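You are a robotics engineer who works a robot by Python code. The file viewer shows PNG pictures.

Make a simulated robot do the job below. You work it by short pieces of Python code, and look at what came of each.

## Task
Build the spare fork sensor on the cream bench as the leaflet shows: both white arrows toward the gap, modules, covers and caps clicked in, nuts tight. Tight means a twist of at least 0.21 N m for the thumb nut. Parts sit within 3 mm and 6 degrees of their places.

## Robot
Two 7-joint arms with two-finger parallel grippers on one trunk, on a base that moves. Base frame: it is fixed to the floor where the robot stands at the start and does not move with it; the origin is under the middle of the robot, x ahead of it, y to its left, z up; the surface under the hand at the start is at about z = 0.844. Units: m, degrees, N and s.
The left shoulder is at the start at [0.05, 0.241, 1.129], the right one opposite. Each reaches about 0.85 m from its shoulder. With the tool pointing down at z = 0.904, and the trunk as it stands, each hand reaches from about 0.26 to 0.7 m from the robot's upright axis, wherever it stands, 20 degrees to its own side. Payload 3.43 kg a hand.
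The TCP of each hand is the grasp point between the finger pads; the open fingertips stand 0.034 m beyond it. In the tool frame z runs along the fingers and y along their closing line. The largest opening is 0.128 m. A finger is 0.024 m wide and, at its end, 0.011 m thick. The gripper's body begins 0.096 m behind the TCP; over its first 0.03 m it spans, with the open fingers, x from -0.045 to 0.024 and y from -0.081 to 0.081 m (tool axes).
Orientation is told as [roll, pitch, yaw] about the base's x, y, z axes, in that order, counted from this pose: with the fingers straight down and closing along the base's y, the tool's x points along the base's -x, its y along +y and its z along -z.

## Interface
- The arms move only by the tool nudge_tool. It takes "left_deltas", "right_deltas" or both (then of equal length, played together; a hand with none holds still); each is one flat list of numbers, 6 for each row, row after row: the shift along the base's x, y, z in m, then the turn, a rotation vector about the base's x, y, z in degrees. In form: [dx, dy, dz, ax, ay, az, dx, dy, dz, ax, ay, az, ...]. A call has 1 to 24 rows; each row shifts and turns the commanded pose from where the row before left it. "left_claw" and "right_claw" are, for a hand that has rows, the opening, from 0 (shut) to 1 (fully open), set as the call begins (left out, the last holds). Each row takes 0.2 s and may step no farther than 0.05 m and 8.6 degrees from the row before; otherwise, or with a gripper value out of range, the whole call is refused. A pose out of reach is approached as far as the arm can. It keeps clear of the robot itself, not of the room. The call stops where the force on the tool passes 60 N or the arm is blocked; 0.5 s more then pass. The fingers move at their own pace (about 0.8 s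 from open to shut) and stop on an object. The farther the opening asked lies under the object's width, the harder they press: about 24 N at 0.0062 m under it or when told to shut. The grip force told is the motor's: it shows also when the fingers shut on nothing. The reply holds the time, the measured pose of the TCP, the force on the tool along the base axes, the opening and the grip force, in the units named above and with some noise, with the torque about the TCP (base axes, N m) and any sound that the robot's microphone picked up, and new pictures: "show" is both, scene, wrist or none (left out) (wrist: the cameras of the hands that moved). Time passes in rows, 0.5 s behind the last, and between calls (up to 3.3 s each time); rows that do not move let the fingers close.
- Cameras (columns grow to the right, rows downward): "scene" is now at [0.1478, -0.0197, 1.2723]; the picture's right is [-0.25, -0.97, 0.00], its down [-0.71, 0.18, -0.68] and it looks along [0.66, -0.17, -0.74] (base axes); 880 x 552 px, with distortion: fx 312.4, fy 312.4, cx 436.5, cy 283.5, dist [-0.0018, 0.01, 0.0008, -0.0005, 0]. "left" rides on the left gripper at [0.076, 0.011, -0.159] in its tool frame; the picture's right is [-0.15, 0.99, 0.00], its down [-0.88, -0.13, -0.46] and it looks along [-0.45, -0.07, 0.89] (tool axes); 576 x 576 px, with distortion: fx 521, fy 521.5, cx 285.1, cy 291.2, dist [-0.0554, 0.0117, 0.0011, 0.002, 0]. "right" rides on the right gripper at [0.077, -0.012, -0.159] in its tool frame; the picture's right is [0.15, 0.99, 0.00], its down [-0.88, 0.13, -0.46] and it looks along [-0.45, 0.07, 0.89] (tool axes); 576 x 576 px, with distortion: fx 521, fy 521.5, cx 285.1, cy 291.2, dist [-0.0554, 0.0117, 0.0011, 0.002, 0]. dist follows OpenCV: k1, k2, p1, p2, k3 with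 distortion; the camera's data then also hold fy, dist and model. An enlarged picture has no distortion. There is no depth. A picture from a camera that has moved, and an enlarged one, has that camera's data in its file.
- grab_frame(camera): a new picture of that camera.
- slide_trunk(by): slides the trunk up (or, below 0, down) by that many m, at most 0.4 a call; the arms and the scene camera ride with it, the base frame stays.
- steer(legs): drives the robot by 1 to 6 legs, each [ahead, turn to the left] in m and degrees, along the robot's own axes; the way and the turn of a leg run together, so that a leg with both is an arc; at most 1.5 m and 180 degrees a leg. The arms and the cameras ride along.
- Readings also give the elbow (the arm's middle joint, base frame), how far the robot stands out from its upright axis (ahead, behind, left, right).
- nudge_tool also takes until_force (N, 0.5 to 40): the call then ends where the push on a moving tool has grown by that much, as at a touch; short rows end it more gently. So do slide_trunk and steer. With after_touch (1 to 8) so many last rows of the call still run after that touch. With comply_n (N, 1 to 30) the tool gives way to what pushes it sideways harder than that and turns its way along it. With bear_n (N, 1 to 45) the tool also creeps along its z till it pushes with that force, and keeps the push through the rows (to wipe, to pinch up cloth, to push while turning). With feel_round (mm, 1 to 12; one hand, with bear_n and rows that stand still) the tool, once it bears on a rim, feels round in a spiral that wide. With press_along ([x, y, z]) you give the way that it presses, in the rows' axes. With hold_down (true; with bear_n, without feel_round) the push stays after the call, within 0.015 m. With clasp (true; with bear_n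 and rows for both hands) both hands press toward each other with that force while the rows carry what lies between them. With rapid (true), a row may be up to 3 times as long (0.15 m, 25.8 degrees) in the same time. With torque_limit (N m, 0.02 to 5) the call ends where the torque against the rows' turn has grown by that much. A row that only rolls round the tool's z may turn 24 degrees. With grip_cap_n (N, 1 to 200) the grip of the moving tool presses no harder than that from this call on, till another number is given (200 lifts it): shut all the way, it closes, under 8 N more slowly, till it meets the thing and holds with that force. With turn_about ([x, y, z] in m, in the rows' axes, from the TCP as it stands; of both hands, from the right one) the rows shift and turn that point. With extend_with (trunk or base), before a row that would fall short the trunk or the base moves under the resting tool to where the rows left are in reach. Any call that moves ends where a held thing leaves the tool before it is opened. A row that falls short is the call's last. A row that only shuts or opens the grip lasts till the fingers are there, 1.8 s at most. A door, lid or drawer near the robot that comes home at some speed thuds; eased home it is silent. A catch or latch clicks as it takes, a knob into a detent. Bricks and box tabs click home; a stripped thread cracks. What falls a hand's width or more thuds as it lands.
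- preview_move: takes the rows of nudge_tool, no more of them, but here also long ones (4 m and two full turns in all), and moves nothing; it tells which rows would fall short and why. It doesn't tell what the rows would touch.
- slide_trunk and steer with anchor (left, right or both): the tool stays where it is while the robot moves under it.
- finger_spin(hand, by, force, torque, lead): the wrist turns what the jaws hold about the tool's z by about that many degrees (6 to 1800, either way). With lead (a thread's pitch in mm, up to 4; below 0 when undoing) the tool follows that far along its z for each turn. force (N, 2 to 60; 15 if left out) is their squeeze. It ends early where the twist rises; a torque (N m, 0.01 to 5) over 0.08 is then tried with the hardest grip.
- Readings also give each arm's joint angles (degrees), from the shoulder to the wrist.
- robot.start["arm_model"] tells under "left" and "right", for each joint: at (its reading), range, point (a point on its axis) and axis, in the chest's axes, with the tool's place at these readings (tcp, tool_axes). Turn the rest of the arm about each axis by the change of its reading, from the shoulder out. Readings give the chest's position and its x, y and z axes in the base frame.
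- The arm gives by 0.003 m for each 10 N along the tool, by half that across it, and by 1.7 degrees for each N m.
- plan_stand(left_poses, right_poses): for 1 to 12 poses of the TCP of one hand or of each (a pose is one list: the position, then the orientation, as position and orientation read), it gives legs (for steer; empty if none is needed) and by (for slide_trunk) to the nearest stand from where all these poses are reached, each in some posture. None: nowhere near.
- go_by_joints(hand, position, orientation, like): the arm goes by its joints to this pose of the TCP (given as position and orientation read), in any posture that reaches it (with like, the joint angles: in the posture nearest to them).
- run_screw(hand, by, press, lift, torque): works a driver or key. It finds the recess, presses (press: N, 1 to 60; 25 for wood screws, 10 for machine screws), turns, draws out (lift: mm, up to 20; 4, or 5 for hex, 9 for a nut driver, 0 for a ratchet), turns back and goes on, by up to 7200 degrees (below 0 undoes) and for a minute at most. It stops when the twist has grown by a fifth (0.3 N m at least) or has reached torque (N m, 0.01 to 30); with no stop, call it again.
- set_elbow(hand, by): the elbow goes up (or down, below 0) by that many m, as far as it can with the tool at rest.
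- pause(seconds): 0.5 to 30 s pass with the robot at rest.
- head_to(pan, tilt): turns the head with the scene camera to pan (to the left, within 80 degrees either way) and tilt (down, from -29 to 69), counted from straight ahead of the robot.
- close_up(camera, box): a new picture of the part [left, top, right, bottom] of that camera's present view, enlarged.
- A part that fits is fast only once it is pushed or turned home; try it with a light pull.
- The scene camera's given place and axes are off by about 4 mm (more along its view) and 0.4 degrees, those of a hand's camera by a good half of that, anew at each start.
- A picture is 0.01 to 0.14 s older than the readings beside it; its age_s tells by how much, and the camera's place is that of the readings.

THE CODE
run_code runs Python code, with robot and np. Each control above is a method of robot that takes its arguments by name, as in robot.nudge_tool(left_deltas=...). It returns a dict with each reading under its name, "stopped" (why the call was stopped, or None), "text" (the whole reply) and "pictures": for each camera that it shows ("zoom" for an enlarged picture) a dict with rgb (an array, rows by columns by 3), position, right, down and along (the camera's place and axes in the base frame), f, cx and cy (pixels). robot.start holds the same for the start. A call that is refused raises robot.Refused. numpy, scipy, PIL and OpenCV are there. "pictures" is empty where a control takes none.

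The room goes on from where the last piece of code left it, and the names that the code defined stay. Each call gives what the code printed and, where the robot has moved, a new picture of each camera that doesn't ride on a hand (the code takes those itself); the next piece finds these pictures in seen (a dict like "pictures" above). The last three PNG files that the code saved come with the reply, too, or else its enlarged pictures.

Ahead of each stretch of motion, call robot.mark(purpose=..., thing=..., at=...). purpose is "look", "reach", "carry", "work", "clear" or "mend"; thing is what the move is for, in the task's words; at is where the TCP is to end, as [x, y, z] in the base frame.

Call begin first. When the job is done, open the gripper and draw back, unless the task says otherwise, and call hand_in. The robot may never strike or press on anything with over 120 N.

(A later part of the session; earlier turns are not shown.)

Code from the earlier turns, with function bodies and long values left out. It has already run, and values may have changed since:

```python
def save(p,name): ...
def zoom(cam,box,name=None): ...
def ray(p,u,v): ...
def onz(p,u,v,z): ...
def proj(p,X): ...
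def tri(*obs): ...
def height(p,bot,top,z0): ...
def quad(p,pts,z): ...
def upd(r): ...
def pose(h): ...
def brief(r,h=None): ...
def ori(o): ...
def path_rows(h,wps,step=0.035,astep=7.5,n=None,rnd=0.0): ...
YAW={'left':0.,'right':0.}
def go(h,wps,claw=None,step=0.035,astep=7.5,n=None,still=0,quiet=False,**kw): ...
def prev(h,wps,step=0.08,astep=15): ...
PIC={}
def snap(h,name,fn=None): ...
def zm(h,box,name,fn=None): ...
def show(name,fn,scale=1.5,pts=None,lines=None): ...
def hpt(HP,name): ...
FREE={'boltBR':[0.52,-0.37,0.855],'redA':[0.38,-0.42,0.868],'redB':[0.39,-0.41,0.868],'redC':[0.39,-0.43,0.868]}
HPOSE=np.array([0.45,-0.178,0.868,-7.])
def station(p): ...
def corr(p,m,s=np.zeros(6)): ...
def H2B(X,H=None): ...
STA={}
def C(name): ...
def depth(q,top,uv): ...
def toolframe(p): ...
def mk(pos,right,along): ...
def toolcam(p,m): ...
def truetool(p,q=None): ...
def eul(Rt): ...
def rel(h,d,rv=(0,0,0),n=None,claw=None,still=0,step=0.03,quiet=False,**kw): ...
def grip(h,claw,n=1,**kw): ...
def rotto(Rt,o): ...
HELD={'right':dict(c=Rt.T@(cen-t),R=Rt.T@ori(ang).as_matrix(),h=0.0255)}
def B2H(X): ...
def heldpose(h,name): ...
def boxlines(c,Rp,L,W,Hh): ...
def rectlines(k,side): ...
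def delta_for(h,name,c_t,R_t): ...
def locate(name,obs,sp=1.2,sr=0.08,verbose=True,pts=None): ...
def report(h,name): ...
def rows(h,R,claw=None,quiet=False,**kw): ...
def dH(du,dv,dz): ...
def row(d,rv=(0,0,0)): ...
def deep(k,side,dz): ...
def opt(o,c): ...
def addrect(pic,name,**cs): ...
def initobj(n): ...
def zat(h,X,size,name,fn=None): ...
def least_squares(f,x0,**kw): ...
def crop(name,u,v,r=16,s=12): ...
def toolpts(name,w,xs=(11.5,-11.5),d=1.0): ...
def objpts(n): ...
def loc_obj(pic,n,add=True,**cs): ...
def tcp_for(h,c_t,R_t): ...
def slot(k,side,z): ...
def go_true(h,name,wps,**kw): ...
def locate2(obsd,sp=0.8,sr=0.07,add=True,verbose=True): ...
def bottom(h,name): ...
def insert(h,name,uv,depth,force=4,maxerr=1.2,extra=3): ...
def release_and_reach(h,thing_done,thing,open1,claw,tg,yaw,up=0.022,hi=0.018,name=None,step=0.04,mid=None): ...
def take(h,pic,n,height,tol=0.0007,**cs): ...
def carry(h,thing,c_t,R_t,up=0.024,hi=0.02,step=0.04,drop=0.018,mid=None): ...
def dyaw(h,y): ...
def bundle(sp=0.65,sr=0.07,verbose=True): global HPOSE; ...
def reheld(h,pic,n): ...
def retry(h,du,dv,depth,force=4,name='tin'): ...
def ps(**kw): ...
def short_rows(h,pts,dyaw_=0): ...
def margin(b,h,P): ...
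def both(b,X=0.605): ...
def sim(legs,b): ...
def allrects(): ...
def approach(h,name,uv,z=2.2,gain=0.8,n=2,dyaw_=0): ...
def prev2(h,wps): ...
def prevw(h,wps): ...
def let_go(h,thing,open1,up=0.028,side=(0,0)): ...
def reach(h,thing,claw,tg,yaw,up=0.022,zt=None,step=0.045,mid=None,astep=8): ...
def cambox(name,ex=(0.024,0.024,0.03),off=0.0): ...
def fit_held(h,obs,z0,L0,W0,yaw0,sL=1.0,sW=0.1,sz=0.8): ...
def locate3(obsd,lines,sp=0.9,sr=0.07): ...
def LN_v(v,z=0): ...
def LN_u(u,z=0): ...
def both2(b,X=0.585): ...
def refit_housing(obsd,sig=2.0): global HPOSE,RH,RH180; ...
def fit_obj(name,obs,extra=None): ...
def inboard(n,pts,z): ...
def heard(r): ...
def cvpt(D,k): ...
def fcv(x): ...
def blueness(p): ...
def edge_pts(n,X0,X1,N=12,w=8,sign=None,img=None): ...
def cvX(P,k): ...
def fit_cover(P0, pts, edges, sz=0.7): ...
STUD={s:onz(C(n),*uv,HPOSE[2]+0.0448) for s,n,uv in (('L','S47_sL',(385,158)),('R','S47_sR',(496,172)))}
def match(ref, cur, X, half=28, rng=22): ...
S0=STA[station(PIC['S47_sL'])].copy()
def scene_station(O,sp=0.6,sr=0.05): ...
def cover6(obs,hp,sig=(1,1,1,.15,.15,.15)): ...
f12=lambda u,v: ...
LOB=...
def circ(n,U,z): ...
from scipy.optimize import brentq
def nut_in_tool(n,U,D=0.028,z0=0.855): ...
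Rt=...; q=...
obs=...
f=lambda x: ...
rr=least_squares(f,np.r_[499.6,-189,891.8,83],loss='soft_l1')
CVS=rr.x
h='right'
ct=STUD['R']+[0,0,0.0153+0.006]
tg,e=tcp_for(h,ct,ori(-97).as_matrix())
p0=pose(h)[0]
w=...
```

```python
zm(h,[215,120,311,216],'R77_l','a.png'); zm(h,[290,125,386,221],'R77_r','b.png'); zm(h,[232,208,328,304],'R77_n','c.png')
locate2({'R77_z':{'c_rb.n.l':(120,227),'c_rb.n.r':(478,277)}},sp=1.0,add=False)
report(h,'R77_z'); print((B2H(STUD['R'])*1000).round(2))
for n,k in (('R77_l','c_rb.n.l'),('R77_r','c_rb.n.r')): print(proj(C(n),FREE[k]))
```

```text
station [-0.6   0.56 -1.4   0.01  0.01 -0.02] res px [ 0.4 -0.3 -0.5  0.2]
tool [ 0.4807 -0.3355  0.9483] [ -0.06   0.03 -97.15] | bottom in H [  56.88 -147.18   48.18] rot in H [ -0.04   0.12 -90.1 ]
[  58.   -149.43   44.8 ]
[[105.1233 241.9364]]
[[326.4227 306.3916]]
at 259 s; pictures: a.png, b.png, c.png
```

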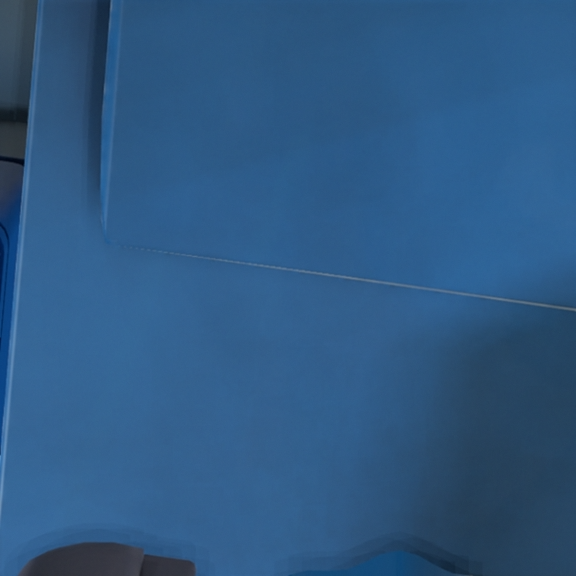

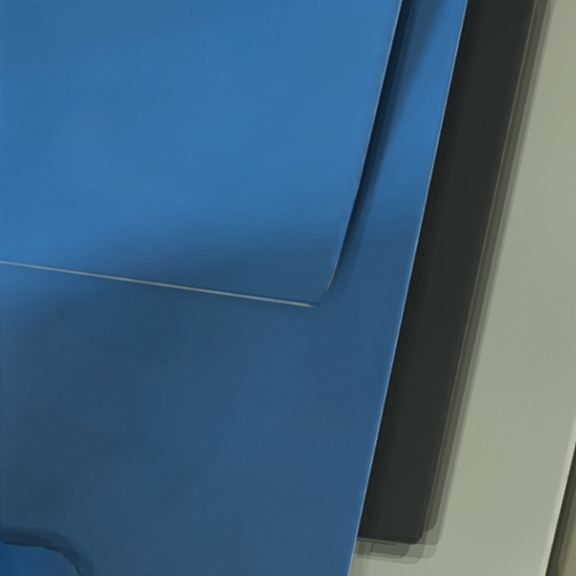

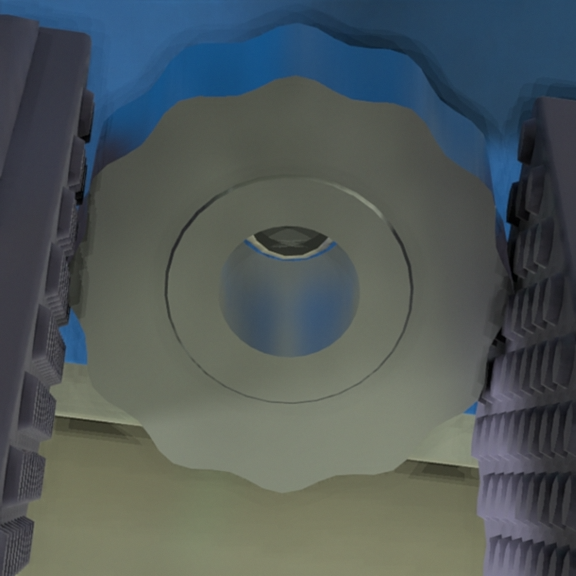

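```python
locate2({'R77_l':{'c_rb.n.l':(106,242)},'R77_r':{'c_rb.n.r':(323,306)}},sp=1.0,add=False)
report(h,'R77_n')
def ring(c,r,N=24): 
    a=np.linspace(0,2*np.pi,N+1); P=c+np.c_[r*np.cos(a),r*np.sin(a),0*a]; return list(zip(P[:-1],P[1:]))
c_,Rp_,_,_=heldpose(h,'R77_n')
im=C('R77_n'); show(im,'a.png',1.6,lines=ring(STUD['R'],0.0031)+ring(c_+[0,0,0.0003],0.0076))
```

```text
station [-0.53  0.87 -0.05  0.01  0.01 -0.  ] res px [-0. -0.  0. -0.]
tool [ 0.4808 -0.3352  0.9497] [ -0.06   0.03 -97.13] | bottom in H [  56.92 -146.86   49.54] rot in H [ -0.05   0.12 -90.08]
at 259 s; pictures: a.png
```

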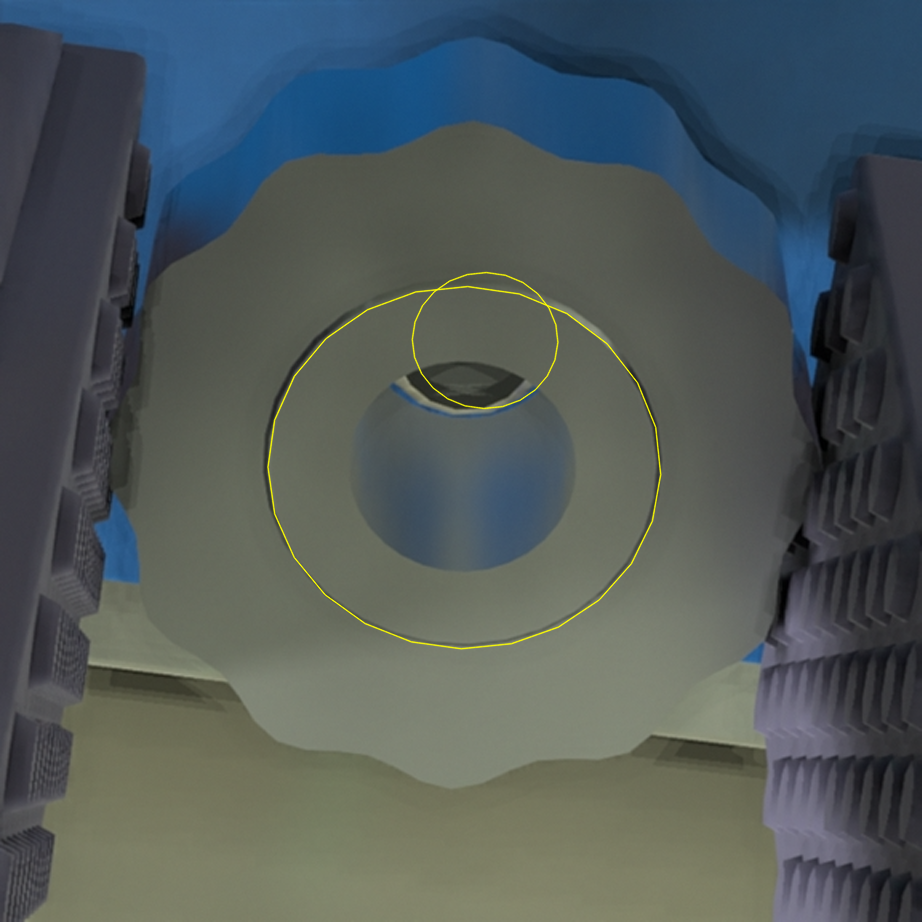

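```python
robot.mark(purpose='carry',thing='thumb nut',at=[float(v) for v in tg-[0,0,0.008]])
rel(h,dH(0.75,-2.3,-2.4),n=2,still=1)
zm(h,[215,120,311,216],'R78_l','a.png'); zm(h,[290,125,386,221],'R78_r','b.png'); zm(h,[232,208,328,304],'R78_n','c.png')
STA[station(PIC['R78_l'])]=STA[station(PIC['R77_l'])].copy()
for n,k in (('R78_l','c_rb.n.l'),('R78_r','c_rb.n.r')): print(proj(C(n),FREE[k]))
```

```text
right p [0.483, -0.3377, 0.9473] o [0.1, 0.0, -97.0] F [-0.3, 0.6, -0.1] T [-0.03, -0.02, 0.0] w 0.0269 g 24.1 q [114.2, 18.4, -106.0, 106.9, -70.0, 76.4, -15.7]
t 259.5 stopped: None ["right joints allow a turn about the tool's z of: [220.0, -160.0]"]
[[ 87.4648 214.1428]]
[[314.8573 279.2784]]
at 260 s; pictures: scene, a.png, b.png, c.png
```

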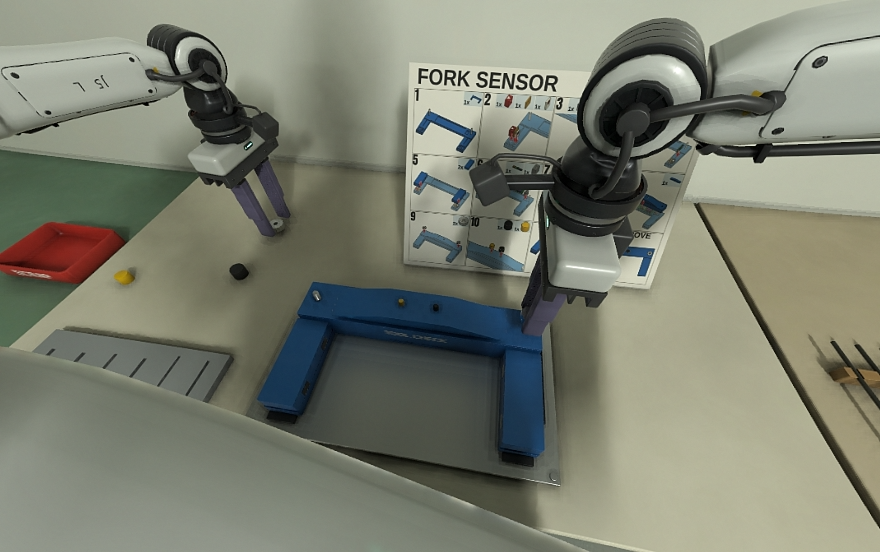

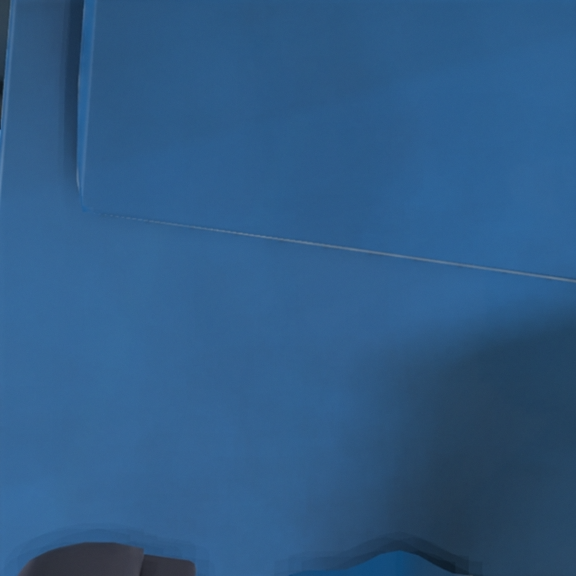

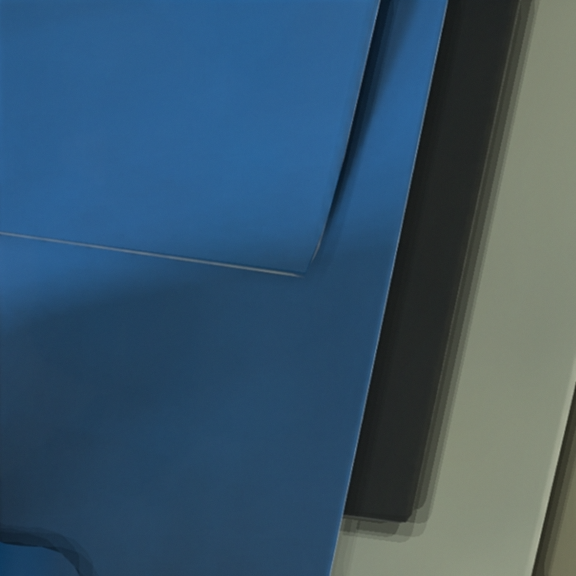

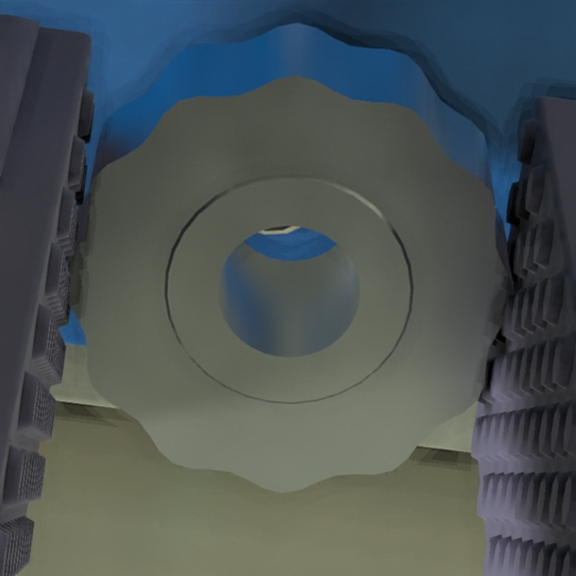

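```python
locate2({'R78_l':{'c_rb.n.l':(83,210)},'R78_r':{'c_rb.n.r':(308,277)}},sp=1.0,add=False)
report(h,'R78_n')
def crop(n,box,fn,sc,lines):
    p=dict(C(n)); l,t_,r_,b_=box; p['rgb']=p['rgb'][t_:b_,l:r_].copy(); p['cx']-=l; p['cy']-=t_; show(p,fn,sc,lines=lines)
for n,fn in (('R77_n','a.png'),('R78_n','b.png')):
    crop(n,(210,160,370,290),fn,5,ring(STUD['R'],0.0031)+ring(STUD['R']-[0,0,0.001],0.004))
```

```text
station [-0.18  0.82  0.63  0.01  0.02  0.06] res px [-0.2  0.6  0.2 -0.7]
tool [ 0.4819 -0.3376  0.948 ] [  0.14   0.03 -97.08] | bottom in H [  58.52 -149.13   47.87] rot in H [  0.16   0.11 -90.03]
at 260 s; pictures: a.png, b.png
```

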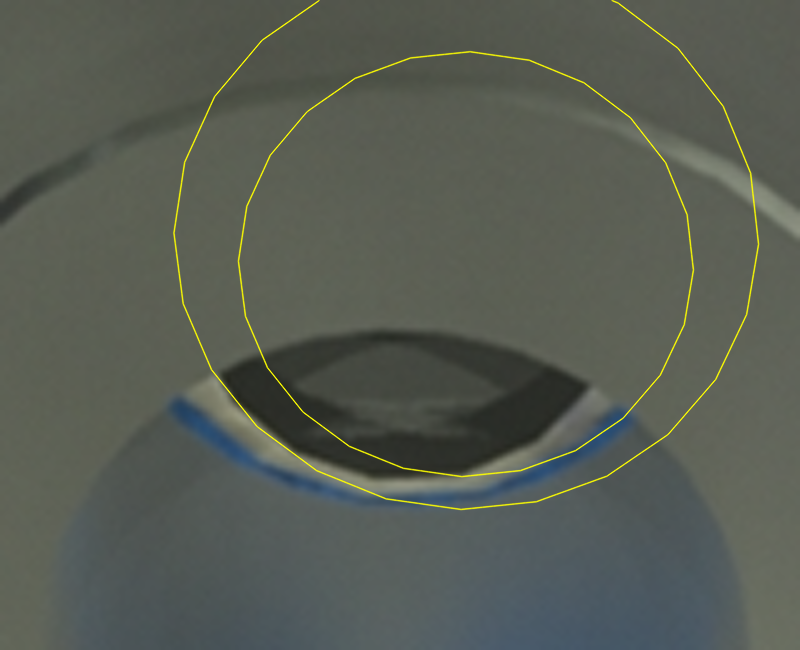

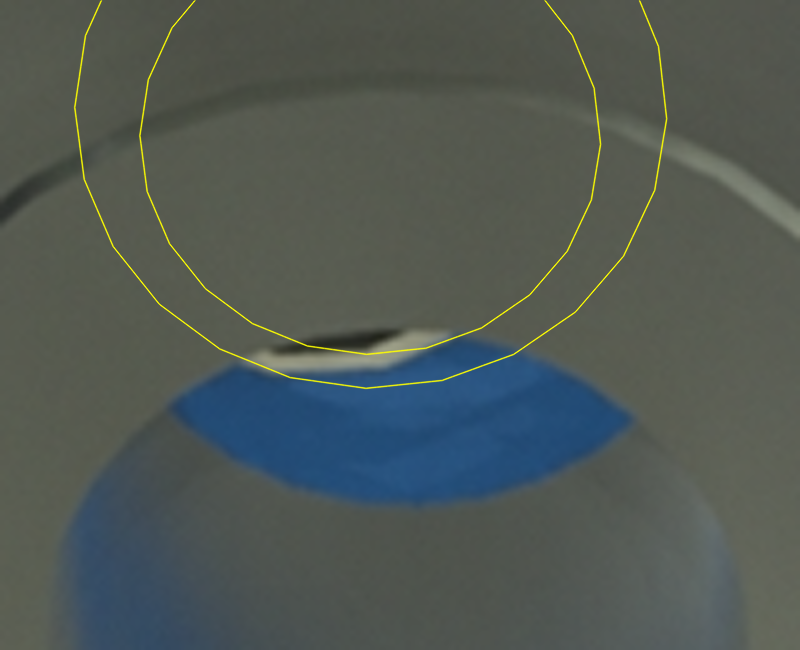

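```python
for k in [k for k in FREE if k.startswith('c_')]: FREE[k]=FREE[k]+dH(0.8,0,0)
p0=toolframe(PIC['R78_n'])[0]
r=rows(h,[row(dH(-1.1,-0.2,-0.8)),row([0,0,0])]+[row(dH(0,0,-1.5))]*10,until_force=3); print(heard(r))
zm(h,[215,120,311,216],'R79_l','a.png'); zm(h,[290,125,386,221],'R79_r','b.png'); p=zm(h,[232,208,328,304],'R79_n','c.png'); print(((toolframe(p)[0]-p0)*1000).round(2))
```

```text
right p [0.4827, -0.3384, 0.936] o [0.0, 0.0, -97.0] F [-1.8, 0.1, -0.2] T [0.0, 0.04, 0.0] w 0.0269 g 23.6 q [113.0, 18.3, -106.9, 107.5, -71.4, 75.2, -15.1]
t 262.3 stopped: stopped in row 11 (right hand): the force on the tool changed by as much as was asked; the commanded pose now lies on the row's line, as far along as the tool got ["right joints allow a turn about the tool's z of: [220.0, -160.0]", "stopped in row 11 (right hand): the force on the tool changed by as much as was asked; the commanded pose now lies on the row's line, as far along as the tool got"]
[]
[ -0.76  -0.14 -12.24]
at 262 s; pictures: scene, a.png, b.png, c.png
```

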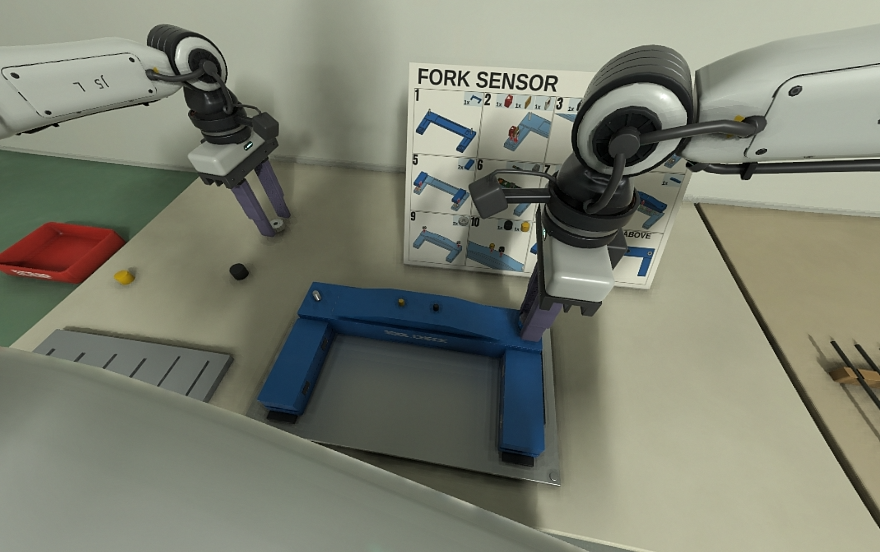

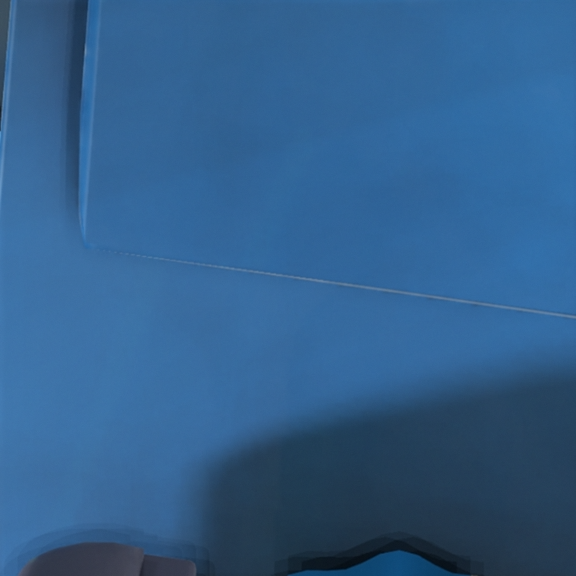

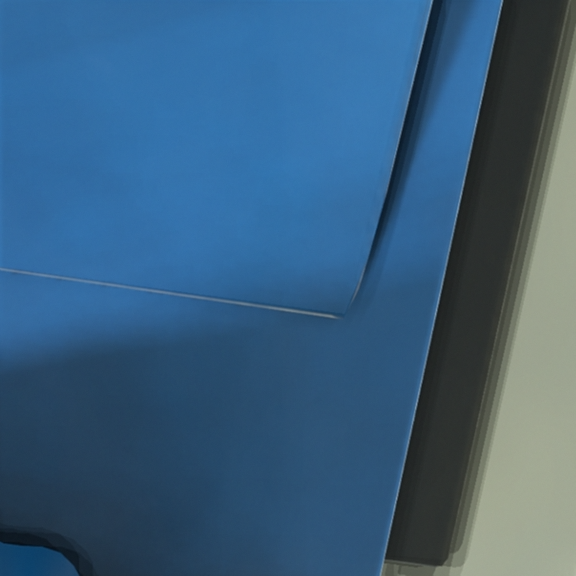

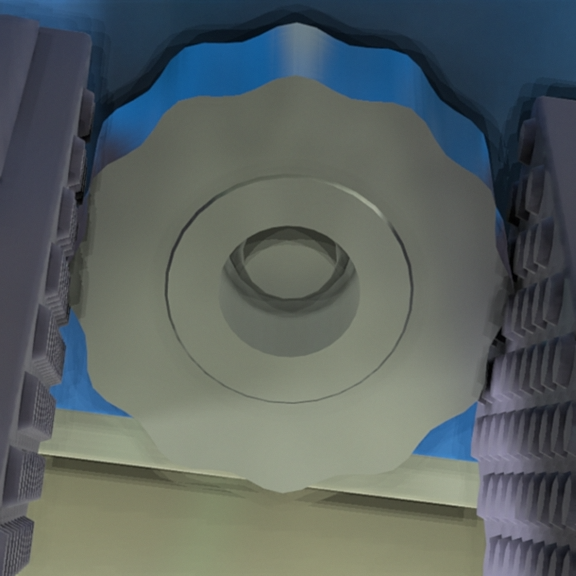

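```python
locate2({'R79_l':{'c_rb.n.l':(87,246)},'R79_r':{'c_rb.n.r':(349,319)}},sp=1.0,add=False)
report(h,'R79_n')
robot.mark(purpose='work',thing='thumb nut',at=[float(v) for v in pose(h)[0]-[0,0,0.0055]])
r=upd(robot.finger_spin(hand='right',by=540,force=15,torque=0.30,lead=1.25)); print(r['text'])
snap(h,'R80','a.png'); zm(h,[232,208,328,304],'R80_n','b.png')
```

```text
station [0.08 0.52 0.63 0.01 0.01 0.06] res px [-0.2  0.6  0.2 -0.6]
tool [ 0.4814 -0.3381  0.9358] [  0.01   0.03 -97.  ] | bottom in H [  58.   -149.64   35.63] rot in H [  0.03   0.11 -89.95]
clock: 290.8
left_position: [0.7137, 0.1055, 0.8845]
left_orientation: [0.3, -0.1, 78.3]
left_wrist_force: [0.1, 0.4, -0.8]
left_mean force: [0.07, 0.03, 0.08]
left_ft_torque: [-0.01, 0.0, 0.0]
left_width: 0.0438
left_finger_force: 0.0
left_joint angles: [97.4, 66.4, -101.7, 82.3, -86.4, 85.8, -70.5]
left_elbow: [0.449, 0.2461, 1.141]
right_position: [0.4827, -0.3365, 0.933]
right_orientation: [0.0, -0.4, 82.6]
right_wrist_force: [-0.1, -0.3, -0.2]
right_mean force: [0.0, -0.18, 0.46]
right_ft_torque: [0.0, 0.02, -0.03]
right_width: 0.042
right_finger_force: 0.0
right_joint angles: [117.4, 17.0, -111.9, 107.4, -67.5, 70.4, 163.1]
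right_elbow: [0.3494, -0.5928, 1.2611]
trunk travel left (down, up): [-0.301, 0.101]
robot x, y, heading: [0.1272, -0.2018, -15.4]
stands out: [0.551, 0.28, 0.577, 0.375]
chest position: [0.1243, -0.2034, 1.1286]
chest axes: [[0.9626, -0.2709, 0.0], [0.2709, 0.9626, 0.0], [0.0, 0.0, 1.0]]
head pan, tilt: [18.0, 52.1]
fingers rolled: 540.0
strokes: 4
at 291 s; pictures: scene, a.png, b.png
```

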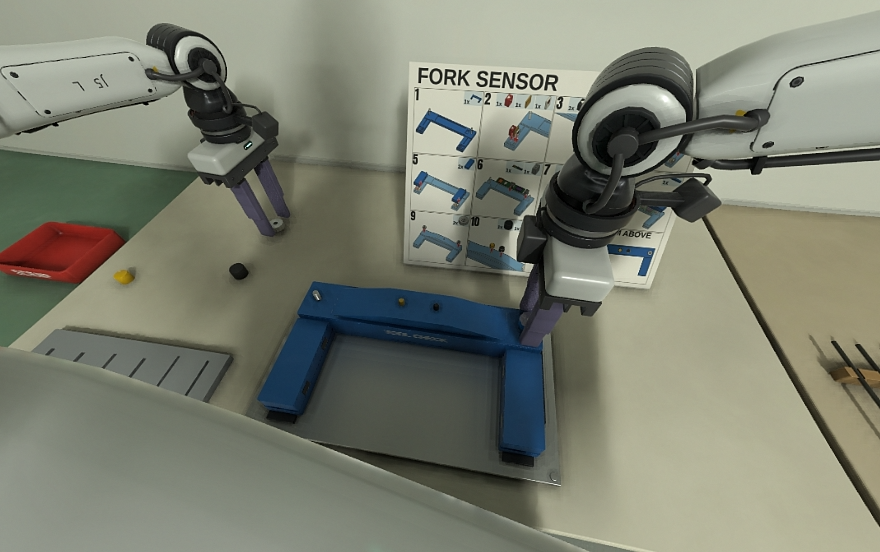

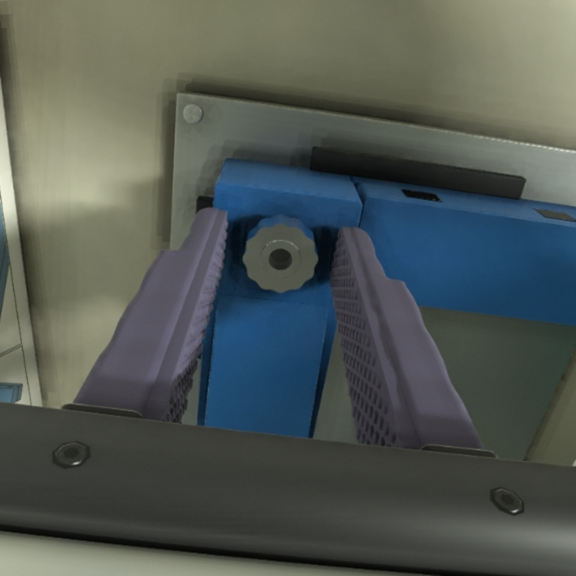

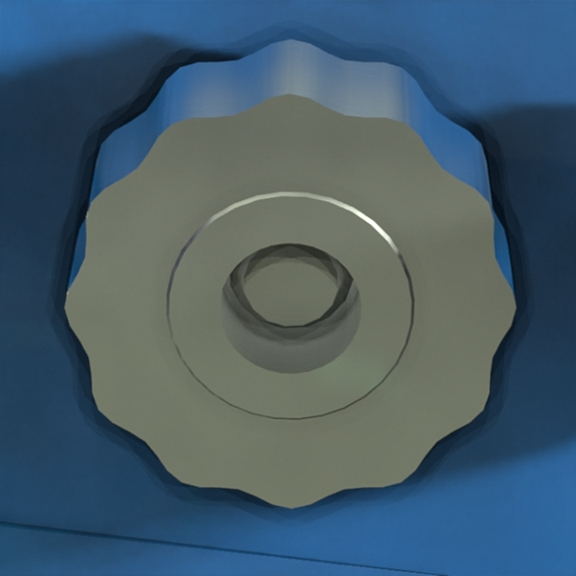

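```python
def spin(h,by,**k):
    r=upd(robot.finger_spin(hand=h,by=by,**k))
    print('\n'.join(l for l in r['text'].split('\n') if not l.startswith(('left' if h=='right' else 'right','trunk','robot x','stands','chest','head')))); return r
r=spin('right',1440,force=15,torque=0.30,lead=1.25)
snap(h,'R81','a.png'); zm(h,[232,208,328,304],'R81_n','b.png')
zat('scene',H2B(np.array([0.0579,-0.149,0.035])),40,'S54_R','c.png')
```

```text
clock: 367.2
right_position: [0.4829, -0.3366, 0.9311]
right_orientation: [0.0, 0.2, -154.3]
right_wrist_force: [0.3, -0.2, 0.2]
right_mean force: [-0.24, -0.03, -0.01]
right_ft_torque: [-0.01, 0.02, 0.01]
right_width: 0.0426
right_finger_force: 0.0
right_joint angles: [111.4, 18.4, -105.9, 107.4, -72.8, 76.0, 42.6]
right_elbow: [0.3574, -0.603, 1.233]
fingers rolled: 949.0
strokes: 8
stopped: the twist at the wrist rose to the torque asked for
at 367 s; pictures: scene, a.png, b.png, c.png
```

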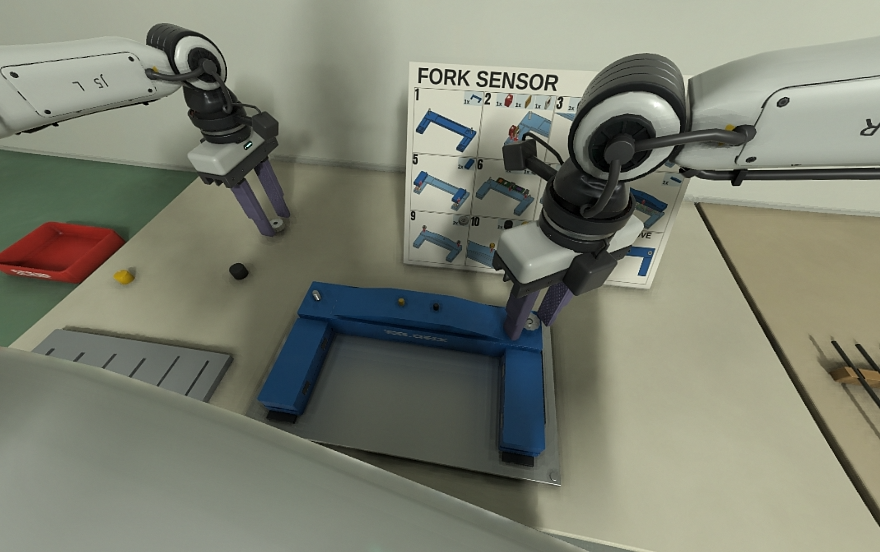

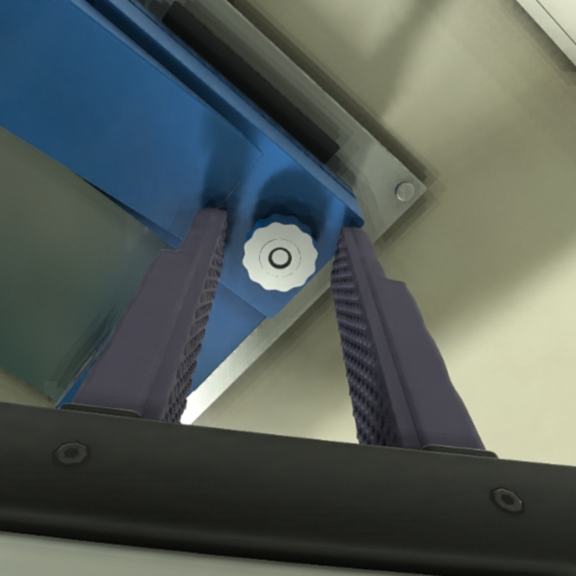

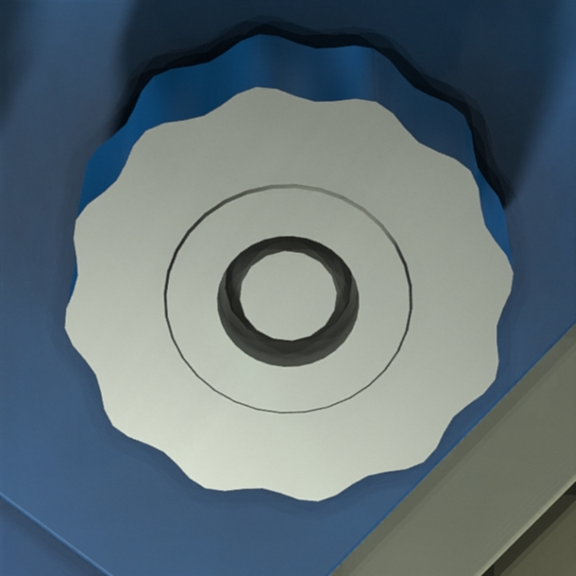

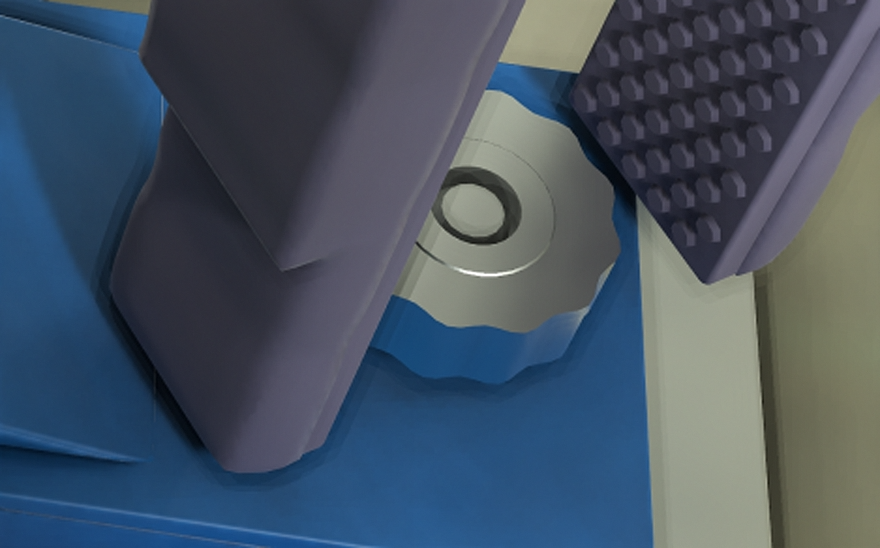

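```python
YAW['right']=-154.3
robot.mark(purpose='clear',thing='thumb nut',at=[0.42,-0.48,1.0])
p0=pose('right')[0]
go('right',[(p0+[0,0,0.03],None),([0.46,-0.39,0.99],None),([0.42,-0.48,1.0],None)],step=0.04)
h='left'
zm(h,[225,180,345,300],'L82_z','b.png')
q,Rt=nut_in_tool('L74_z',LOB['L74_z'])
d=Rt@np.array([q[0],q[1]+0.0001,q[2]-0.0235])
robot.mark(purpose='reach',thing='thumb nut',at=[float(v) for v in pose(h)[0]+d])
rel(h,d,n=2,still=1,claw=0.27)
zm(h,[225,185,345,305],'L83_z','a.png')
zat('scene',H2B(np.array([0.0579,-0.149,0.035])),40,'S55_R','c.png')
```

```text
right p [0.4192, -0.4815, 0.9961] o [0.0, 0.3, -154.3] F [-0.3, 0.2, -0.2] T [-0.01, 0.03, 0.0] w 0.0426 g 0.1 q [120.6, 49.3, -103.5, 122.3, -68.1, 88.1, 28.8]
t 369.1 stopped: None ["right joints allow a turn about the tool's z of: [160.0, -200.0]"]
L74_z centre [0.711  0.1041 0.8554] in tool [ 0.97  1.74 27.7 ]
left p [0.7129, 0.1047, 0.8816] o [0.3, -0.1, 78.3] F [-0.4, 0.3, 0.3] T [0.0, 0.01, 0.0] w 0.0348 g 0.1 q [97.0, 66.5, -101.8, 82.7, -86.5, 85.4, -70.2]
t 369.8 stopped: None ["left joints allow a turn about the tool's z of: [100.0, -240.0]"]
at 370 s; pictures: scene, b.png, a.png, c.png
```

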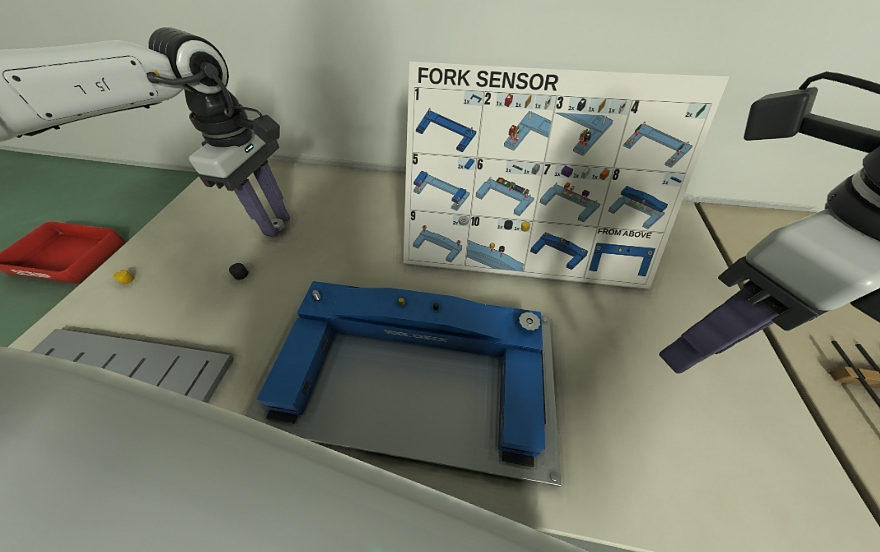

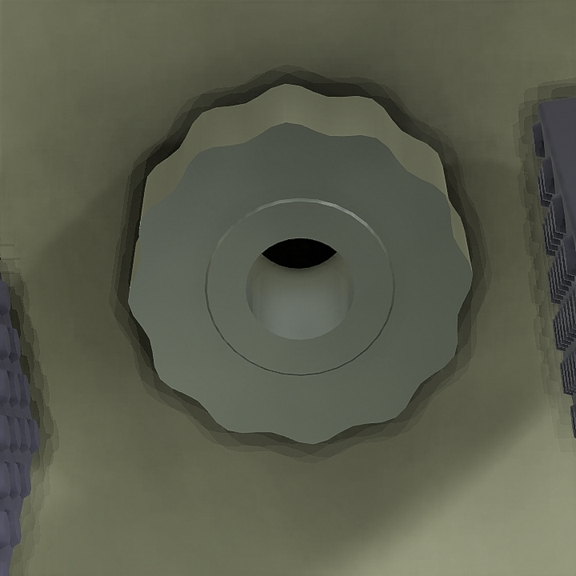

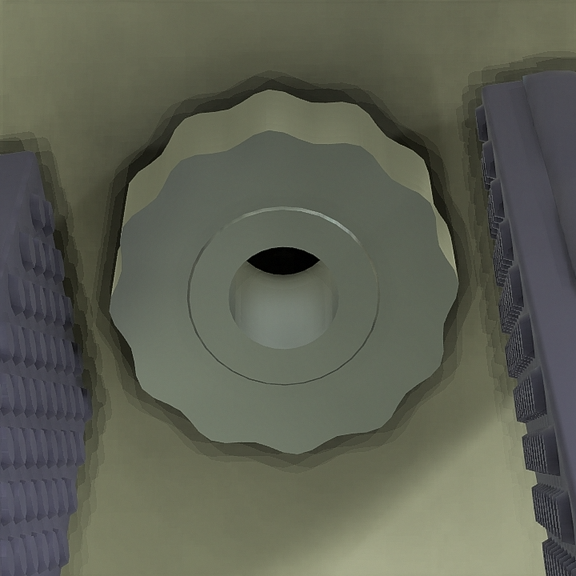

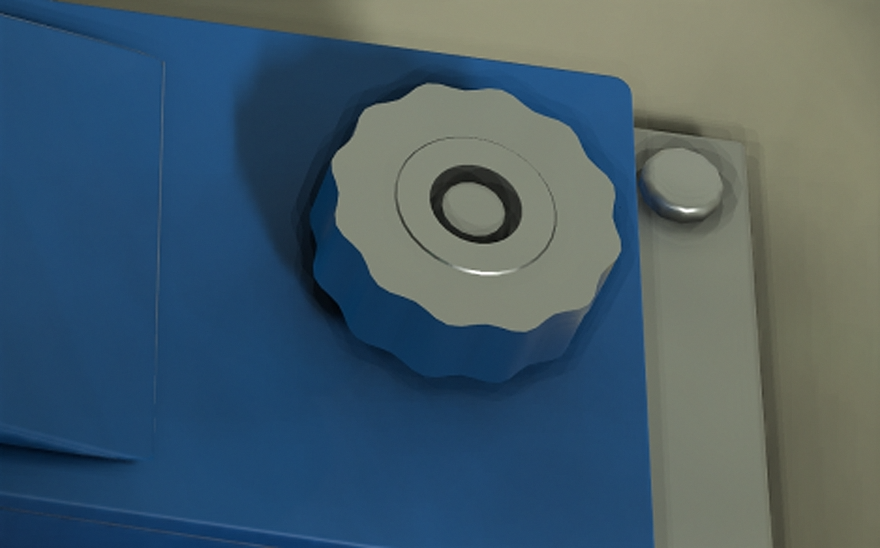

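```python
q,Rt=nut_in_tool('L83_z',[(272,130),(356,142),(426,196),(458,281),(443,369),(383,434),(297,454),(210,441),(141,390),(109,307),(123,222),(183,158)])
if abs(q[0])>0.0007 or q[2]>0.0258: rel(h,Rt@np.array([q[0]*0.85,q[1]*0.85,q[2]-0.0245]),n=1,still=1,claw=0.24)
grip(h,0)
zm(h,[225,185,345,305],'L84_z','a.png')
zat('scene',H2B(np.array([0.0579,0.140,0.035])),44,'S56_L','b.png')
```

```text
L83_z centre [0.7124 0.1043 0.8572] in tool [-0.1   0.44 24.1 ]
left p [0.7129, 0.1047, 0.8814] o [0.3, -0.1, 78.3] F [-0.1, -0.3, -0.3] T [-0.03, 0.03, 0.02] w 0.027 g 24.5 q [97.0, 66.6, -101.8, 82.8, -86.5, 85.3, -70.2]
t 370.6 stopped: None ["left joints allow a turn about the tool's z of: [100.0, -240.0]"]
at 371 s; pictures: scene, a.png, b.png
```

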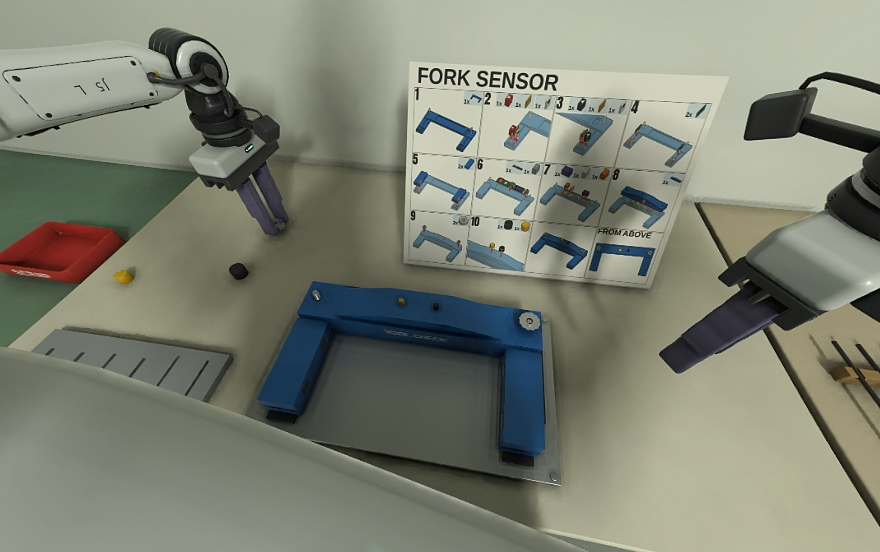

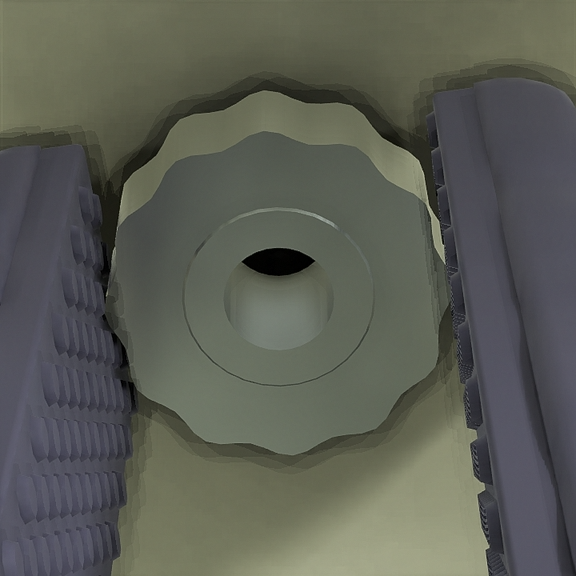

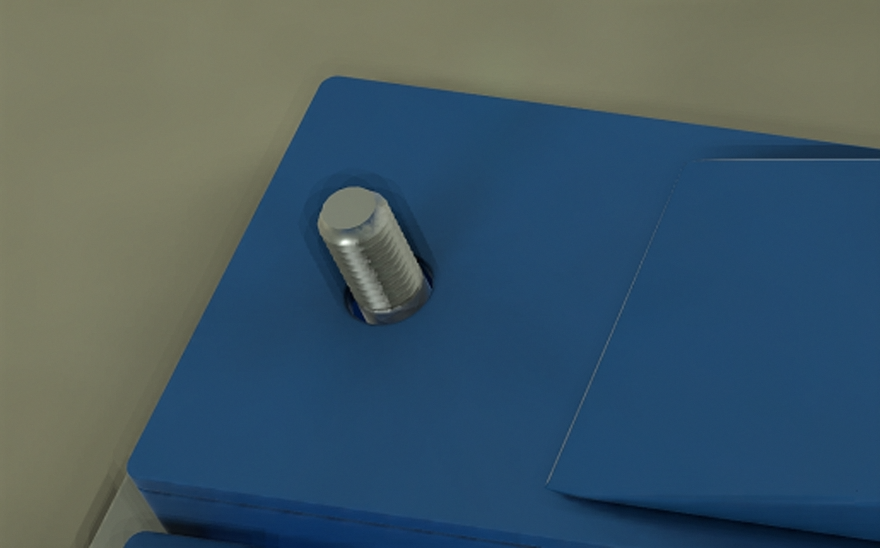

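```python
HELD[h]=dict(c=np.array([-0.00012,0.00004,0.0241]),R=truetool(PIC['L84_z'])[1].T@ori(78.3).as_matrix(),h=0.0153)
ct=STUD['L']+[0,0,0.0153+0.006]+dH(0,-1,0); tg,e=tcp_for(h,ct,ori(83).as_matrix()); e[:2]=0; print(tg,e)
snap(h,'_tmp'); p0=pose(h)[0]
robot.mark(purpose='carry',thing='thumb nut',at=[float(v) for v in tg-[0,0,0.015]])
w=[(p0+[0,0,0.025],None),([0.68,0.08,0.945],[0,0,79]),(tg+[0.018,0.014,0.016],list(e)),(tg+[0,0,0.006],list(e)),(tg,list(e))]
go_true(h,'_tmp',w,still=1,step=0.042)
snap(h,'L85'); 
print([proj(C('L85'),FREE[k]).round(0) for k in ('c_rb.f.l','c_rb.f.r')])
zm(h,[195,115,291,211],'L85_l','a.png'); zm(h,[265,105,361,201],'L85_r','b.png'); zm(h,[235,199,331,295],'L85_n','c.png')
for n,k in (('L85_l','c_rb.f.r'),('L85_r','c_rb.f.l')): print(proj(C(n),FREE[k]))
```

```text
[ 0.5177 -0.0419  0.9517] [ 0.     0.    83.086]
left p [0.5168, -0.0425, 0.9502] o [0.0, 0.0, 83.1] F [-0.3, 0.1, -0.5] T [-0.02, -0.01, -0.02] w 0.027 g 24.0 q [105.4, 67.6, -94.5, 130.9, -79.2, 93.5, -17.8]
t 372.9 stopped: None ["left joints allow a turn about the tool's z of: [150.0, -190.0]"]
[array([[322., 150.]]), array([[213., 166.]])]
[[110.4721 304.3868]]
[[341.2831 273.1041]]
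at 373 s; pictures: scene, a.png, b.png, c.png
```

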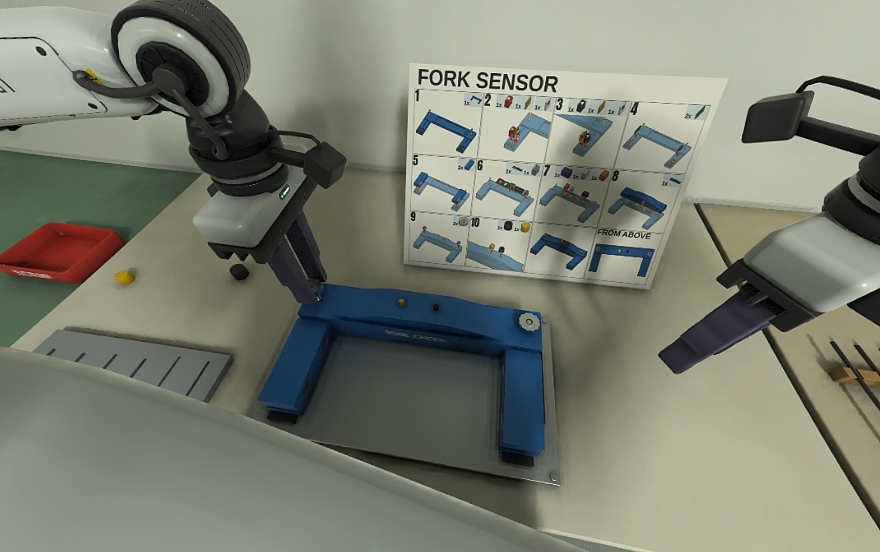

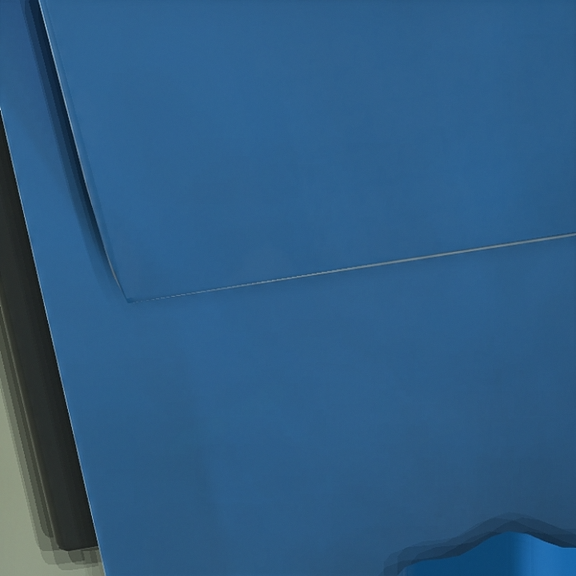

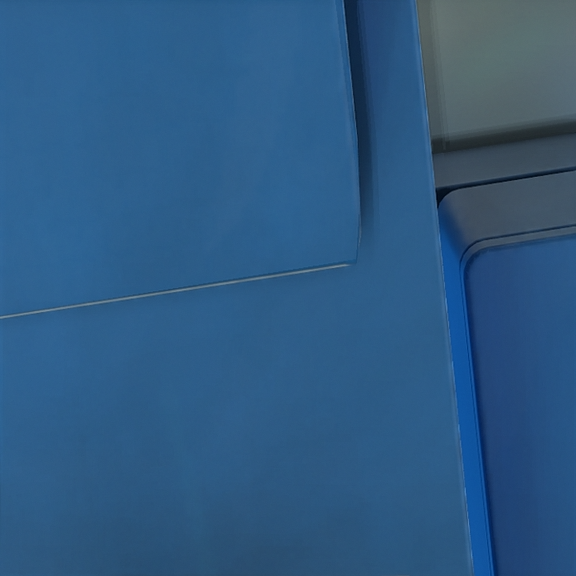

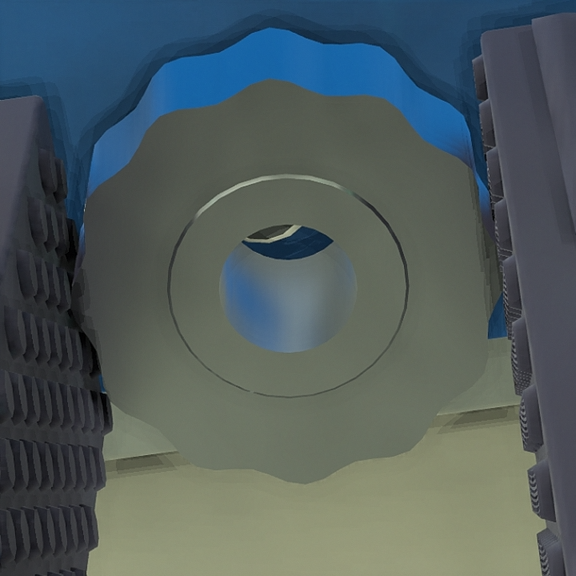

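```python
locate2({'L85_l':{'c_rb.f.r':(128,302)},'L85_r':{'c_rb.f.l':(357,264)}},sp=1.0,add=False)
report(h,'L85_n'); print((B2H(STUD['L'])*1000).round(2))
crop('L85_n',(200,150,360,280),'a.png',5,ring(STUD['L'],0.0031)+ring(STUD['L']-[0,0,0.001],0.004))
```

```text
station [ 1.03  0.01  0.55  0.01  0.01 -0.22] res px [-0.3 -2.1  0.3  2.1]
tool [ 0.5159 -0.0428  0.9518] [ 0.03  0.03 82.91] | bottom in H [ 56.33 147.24  50.9 ] rot in H [-0.28  0.02 89.8 ]
[ 57.76 149.4   44.8 ]
at 373 s; pictures: a.png
```

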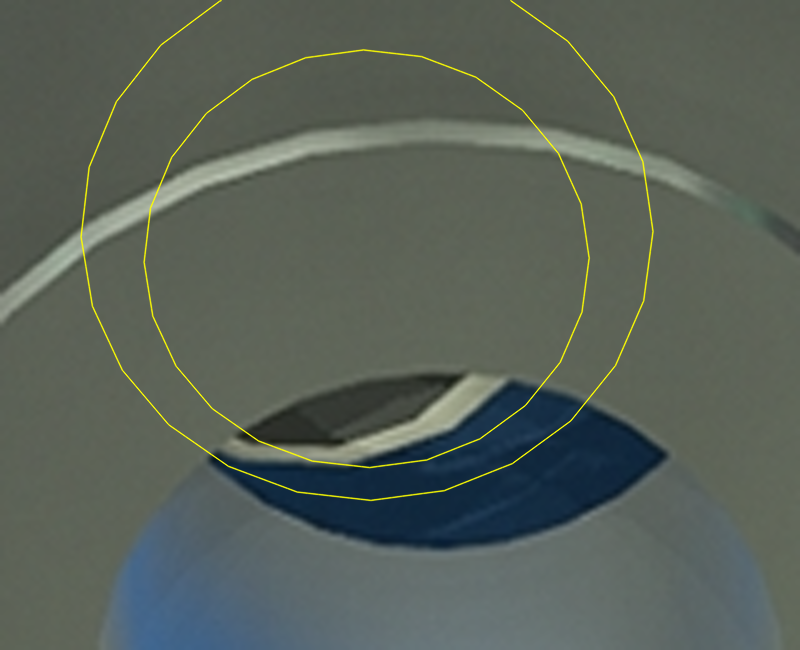

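```python
SL=STUD['L']+dH(1.05,-0.3,0)
robot.mark(purpose='carry',thing='thumb nut',at=[float(v) for v in tg-[0,0,0.015]])
rel(h,dH(2.2,1.6,-3.8),n=2,still=1)
zm(h,[195,115,291,211],'L86_l','a.png'); zm(h,[265,105,361,201],'L86_r','b.png'); zm(h,[235,199,331,295],'L86_n','c.png')
```

```text
left p [0.5183, -0.0404, 0.9469] o [0.1, 0.1, 83.0] F [1.2, 0.3, -0.7] T [-0.03, 0.02, 0.0] w 0.027 g 23.6 q [104.8, 67.9, -94.8, 130.5, -79.9, 93.1, -18.6]
t 373.6 stopped: None ["left joints allow a turn about the tool's z of: [150.0, -190.0]"]
at 374 s; pictures: scene, a.png, b.png, c.png
```

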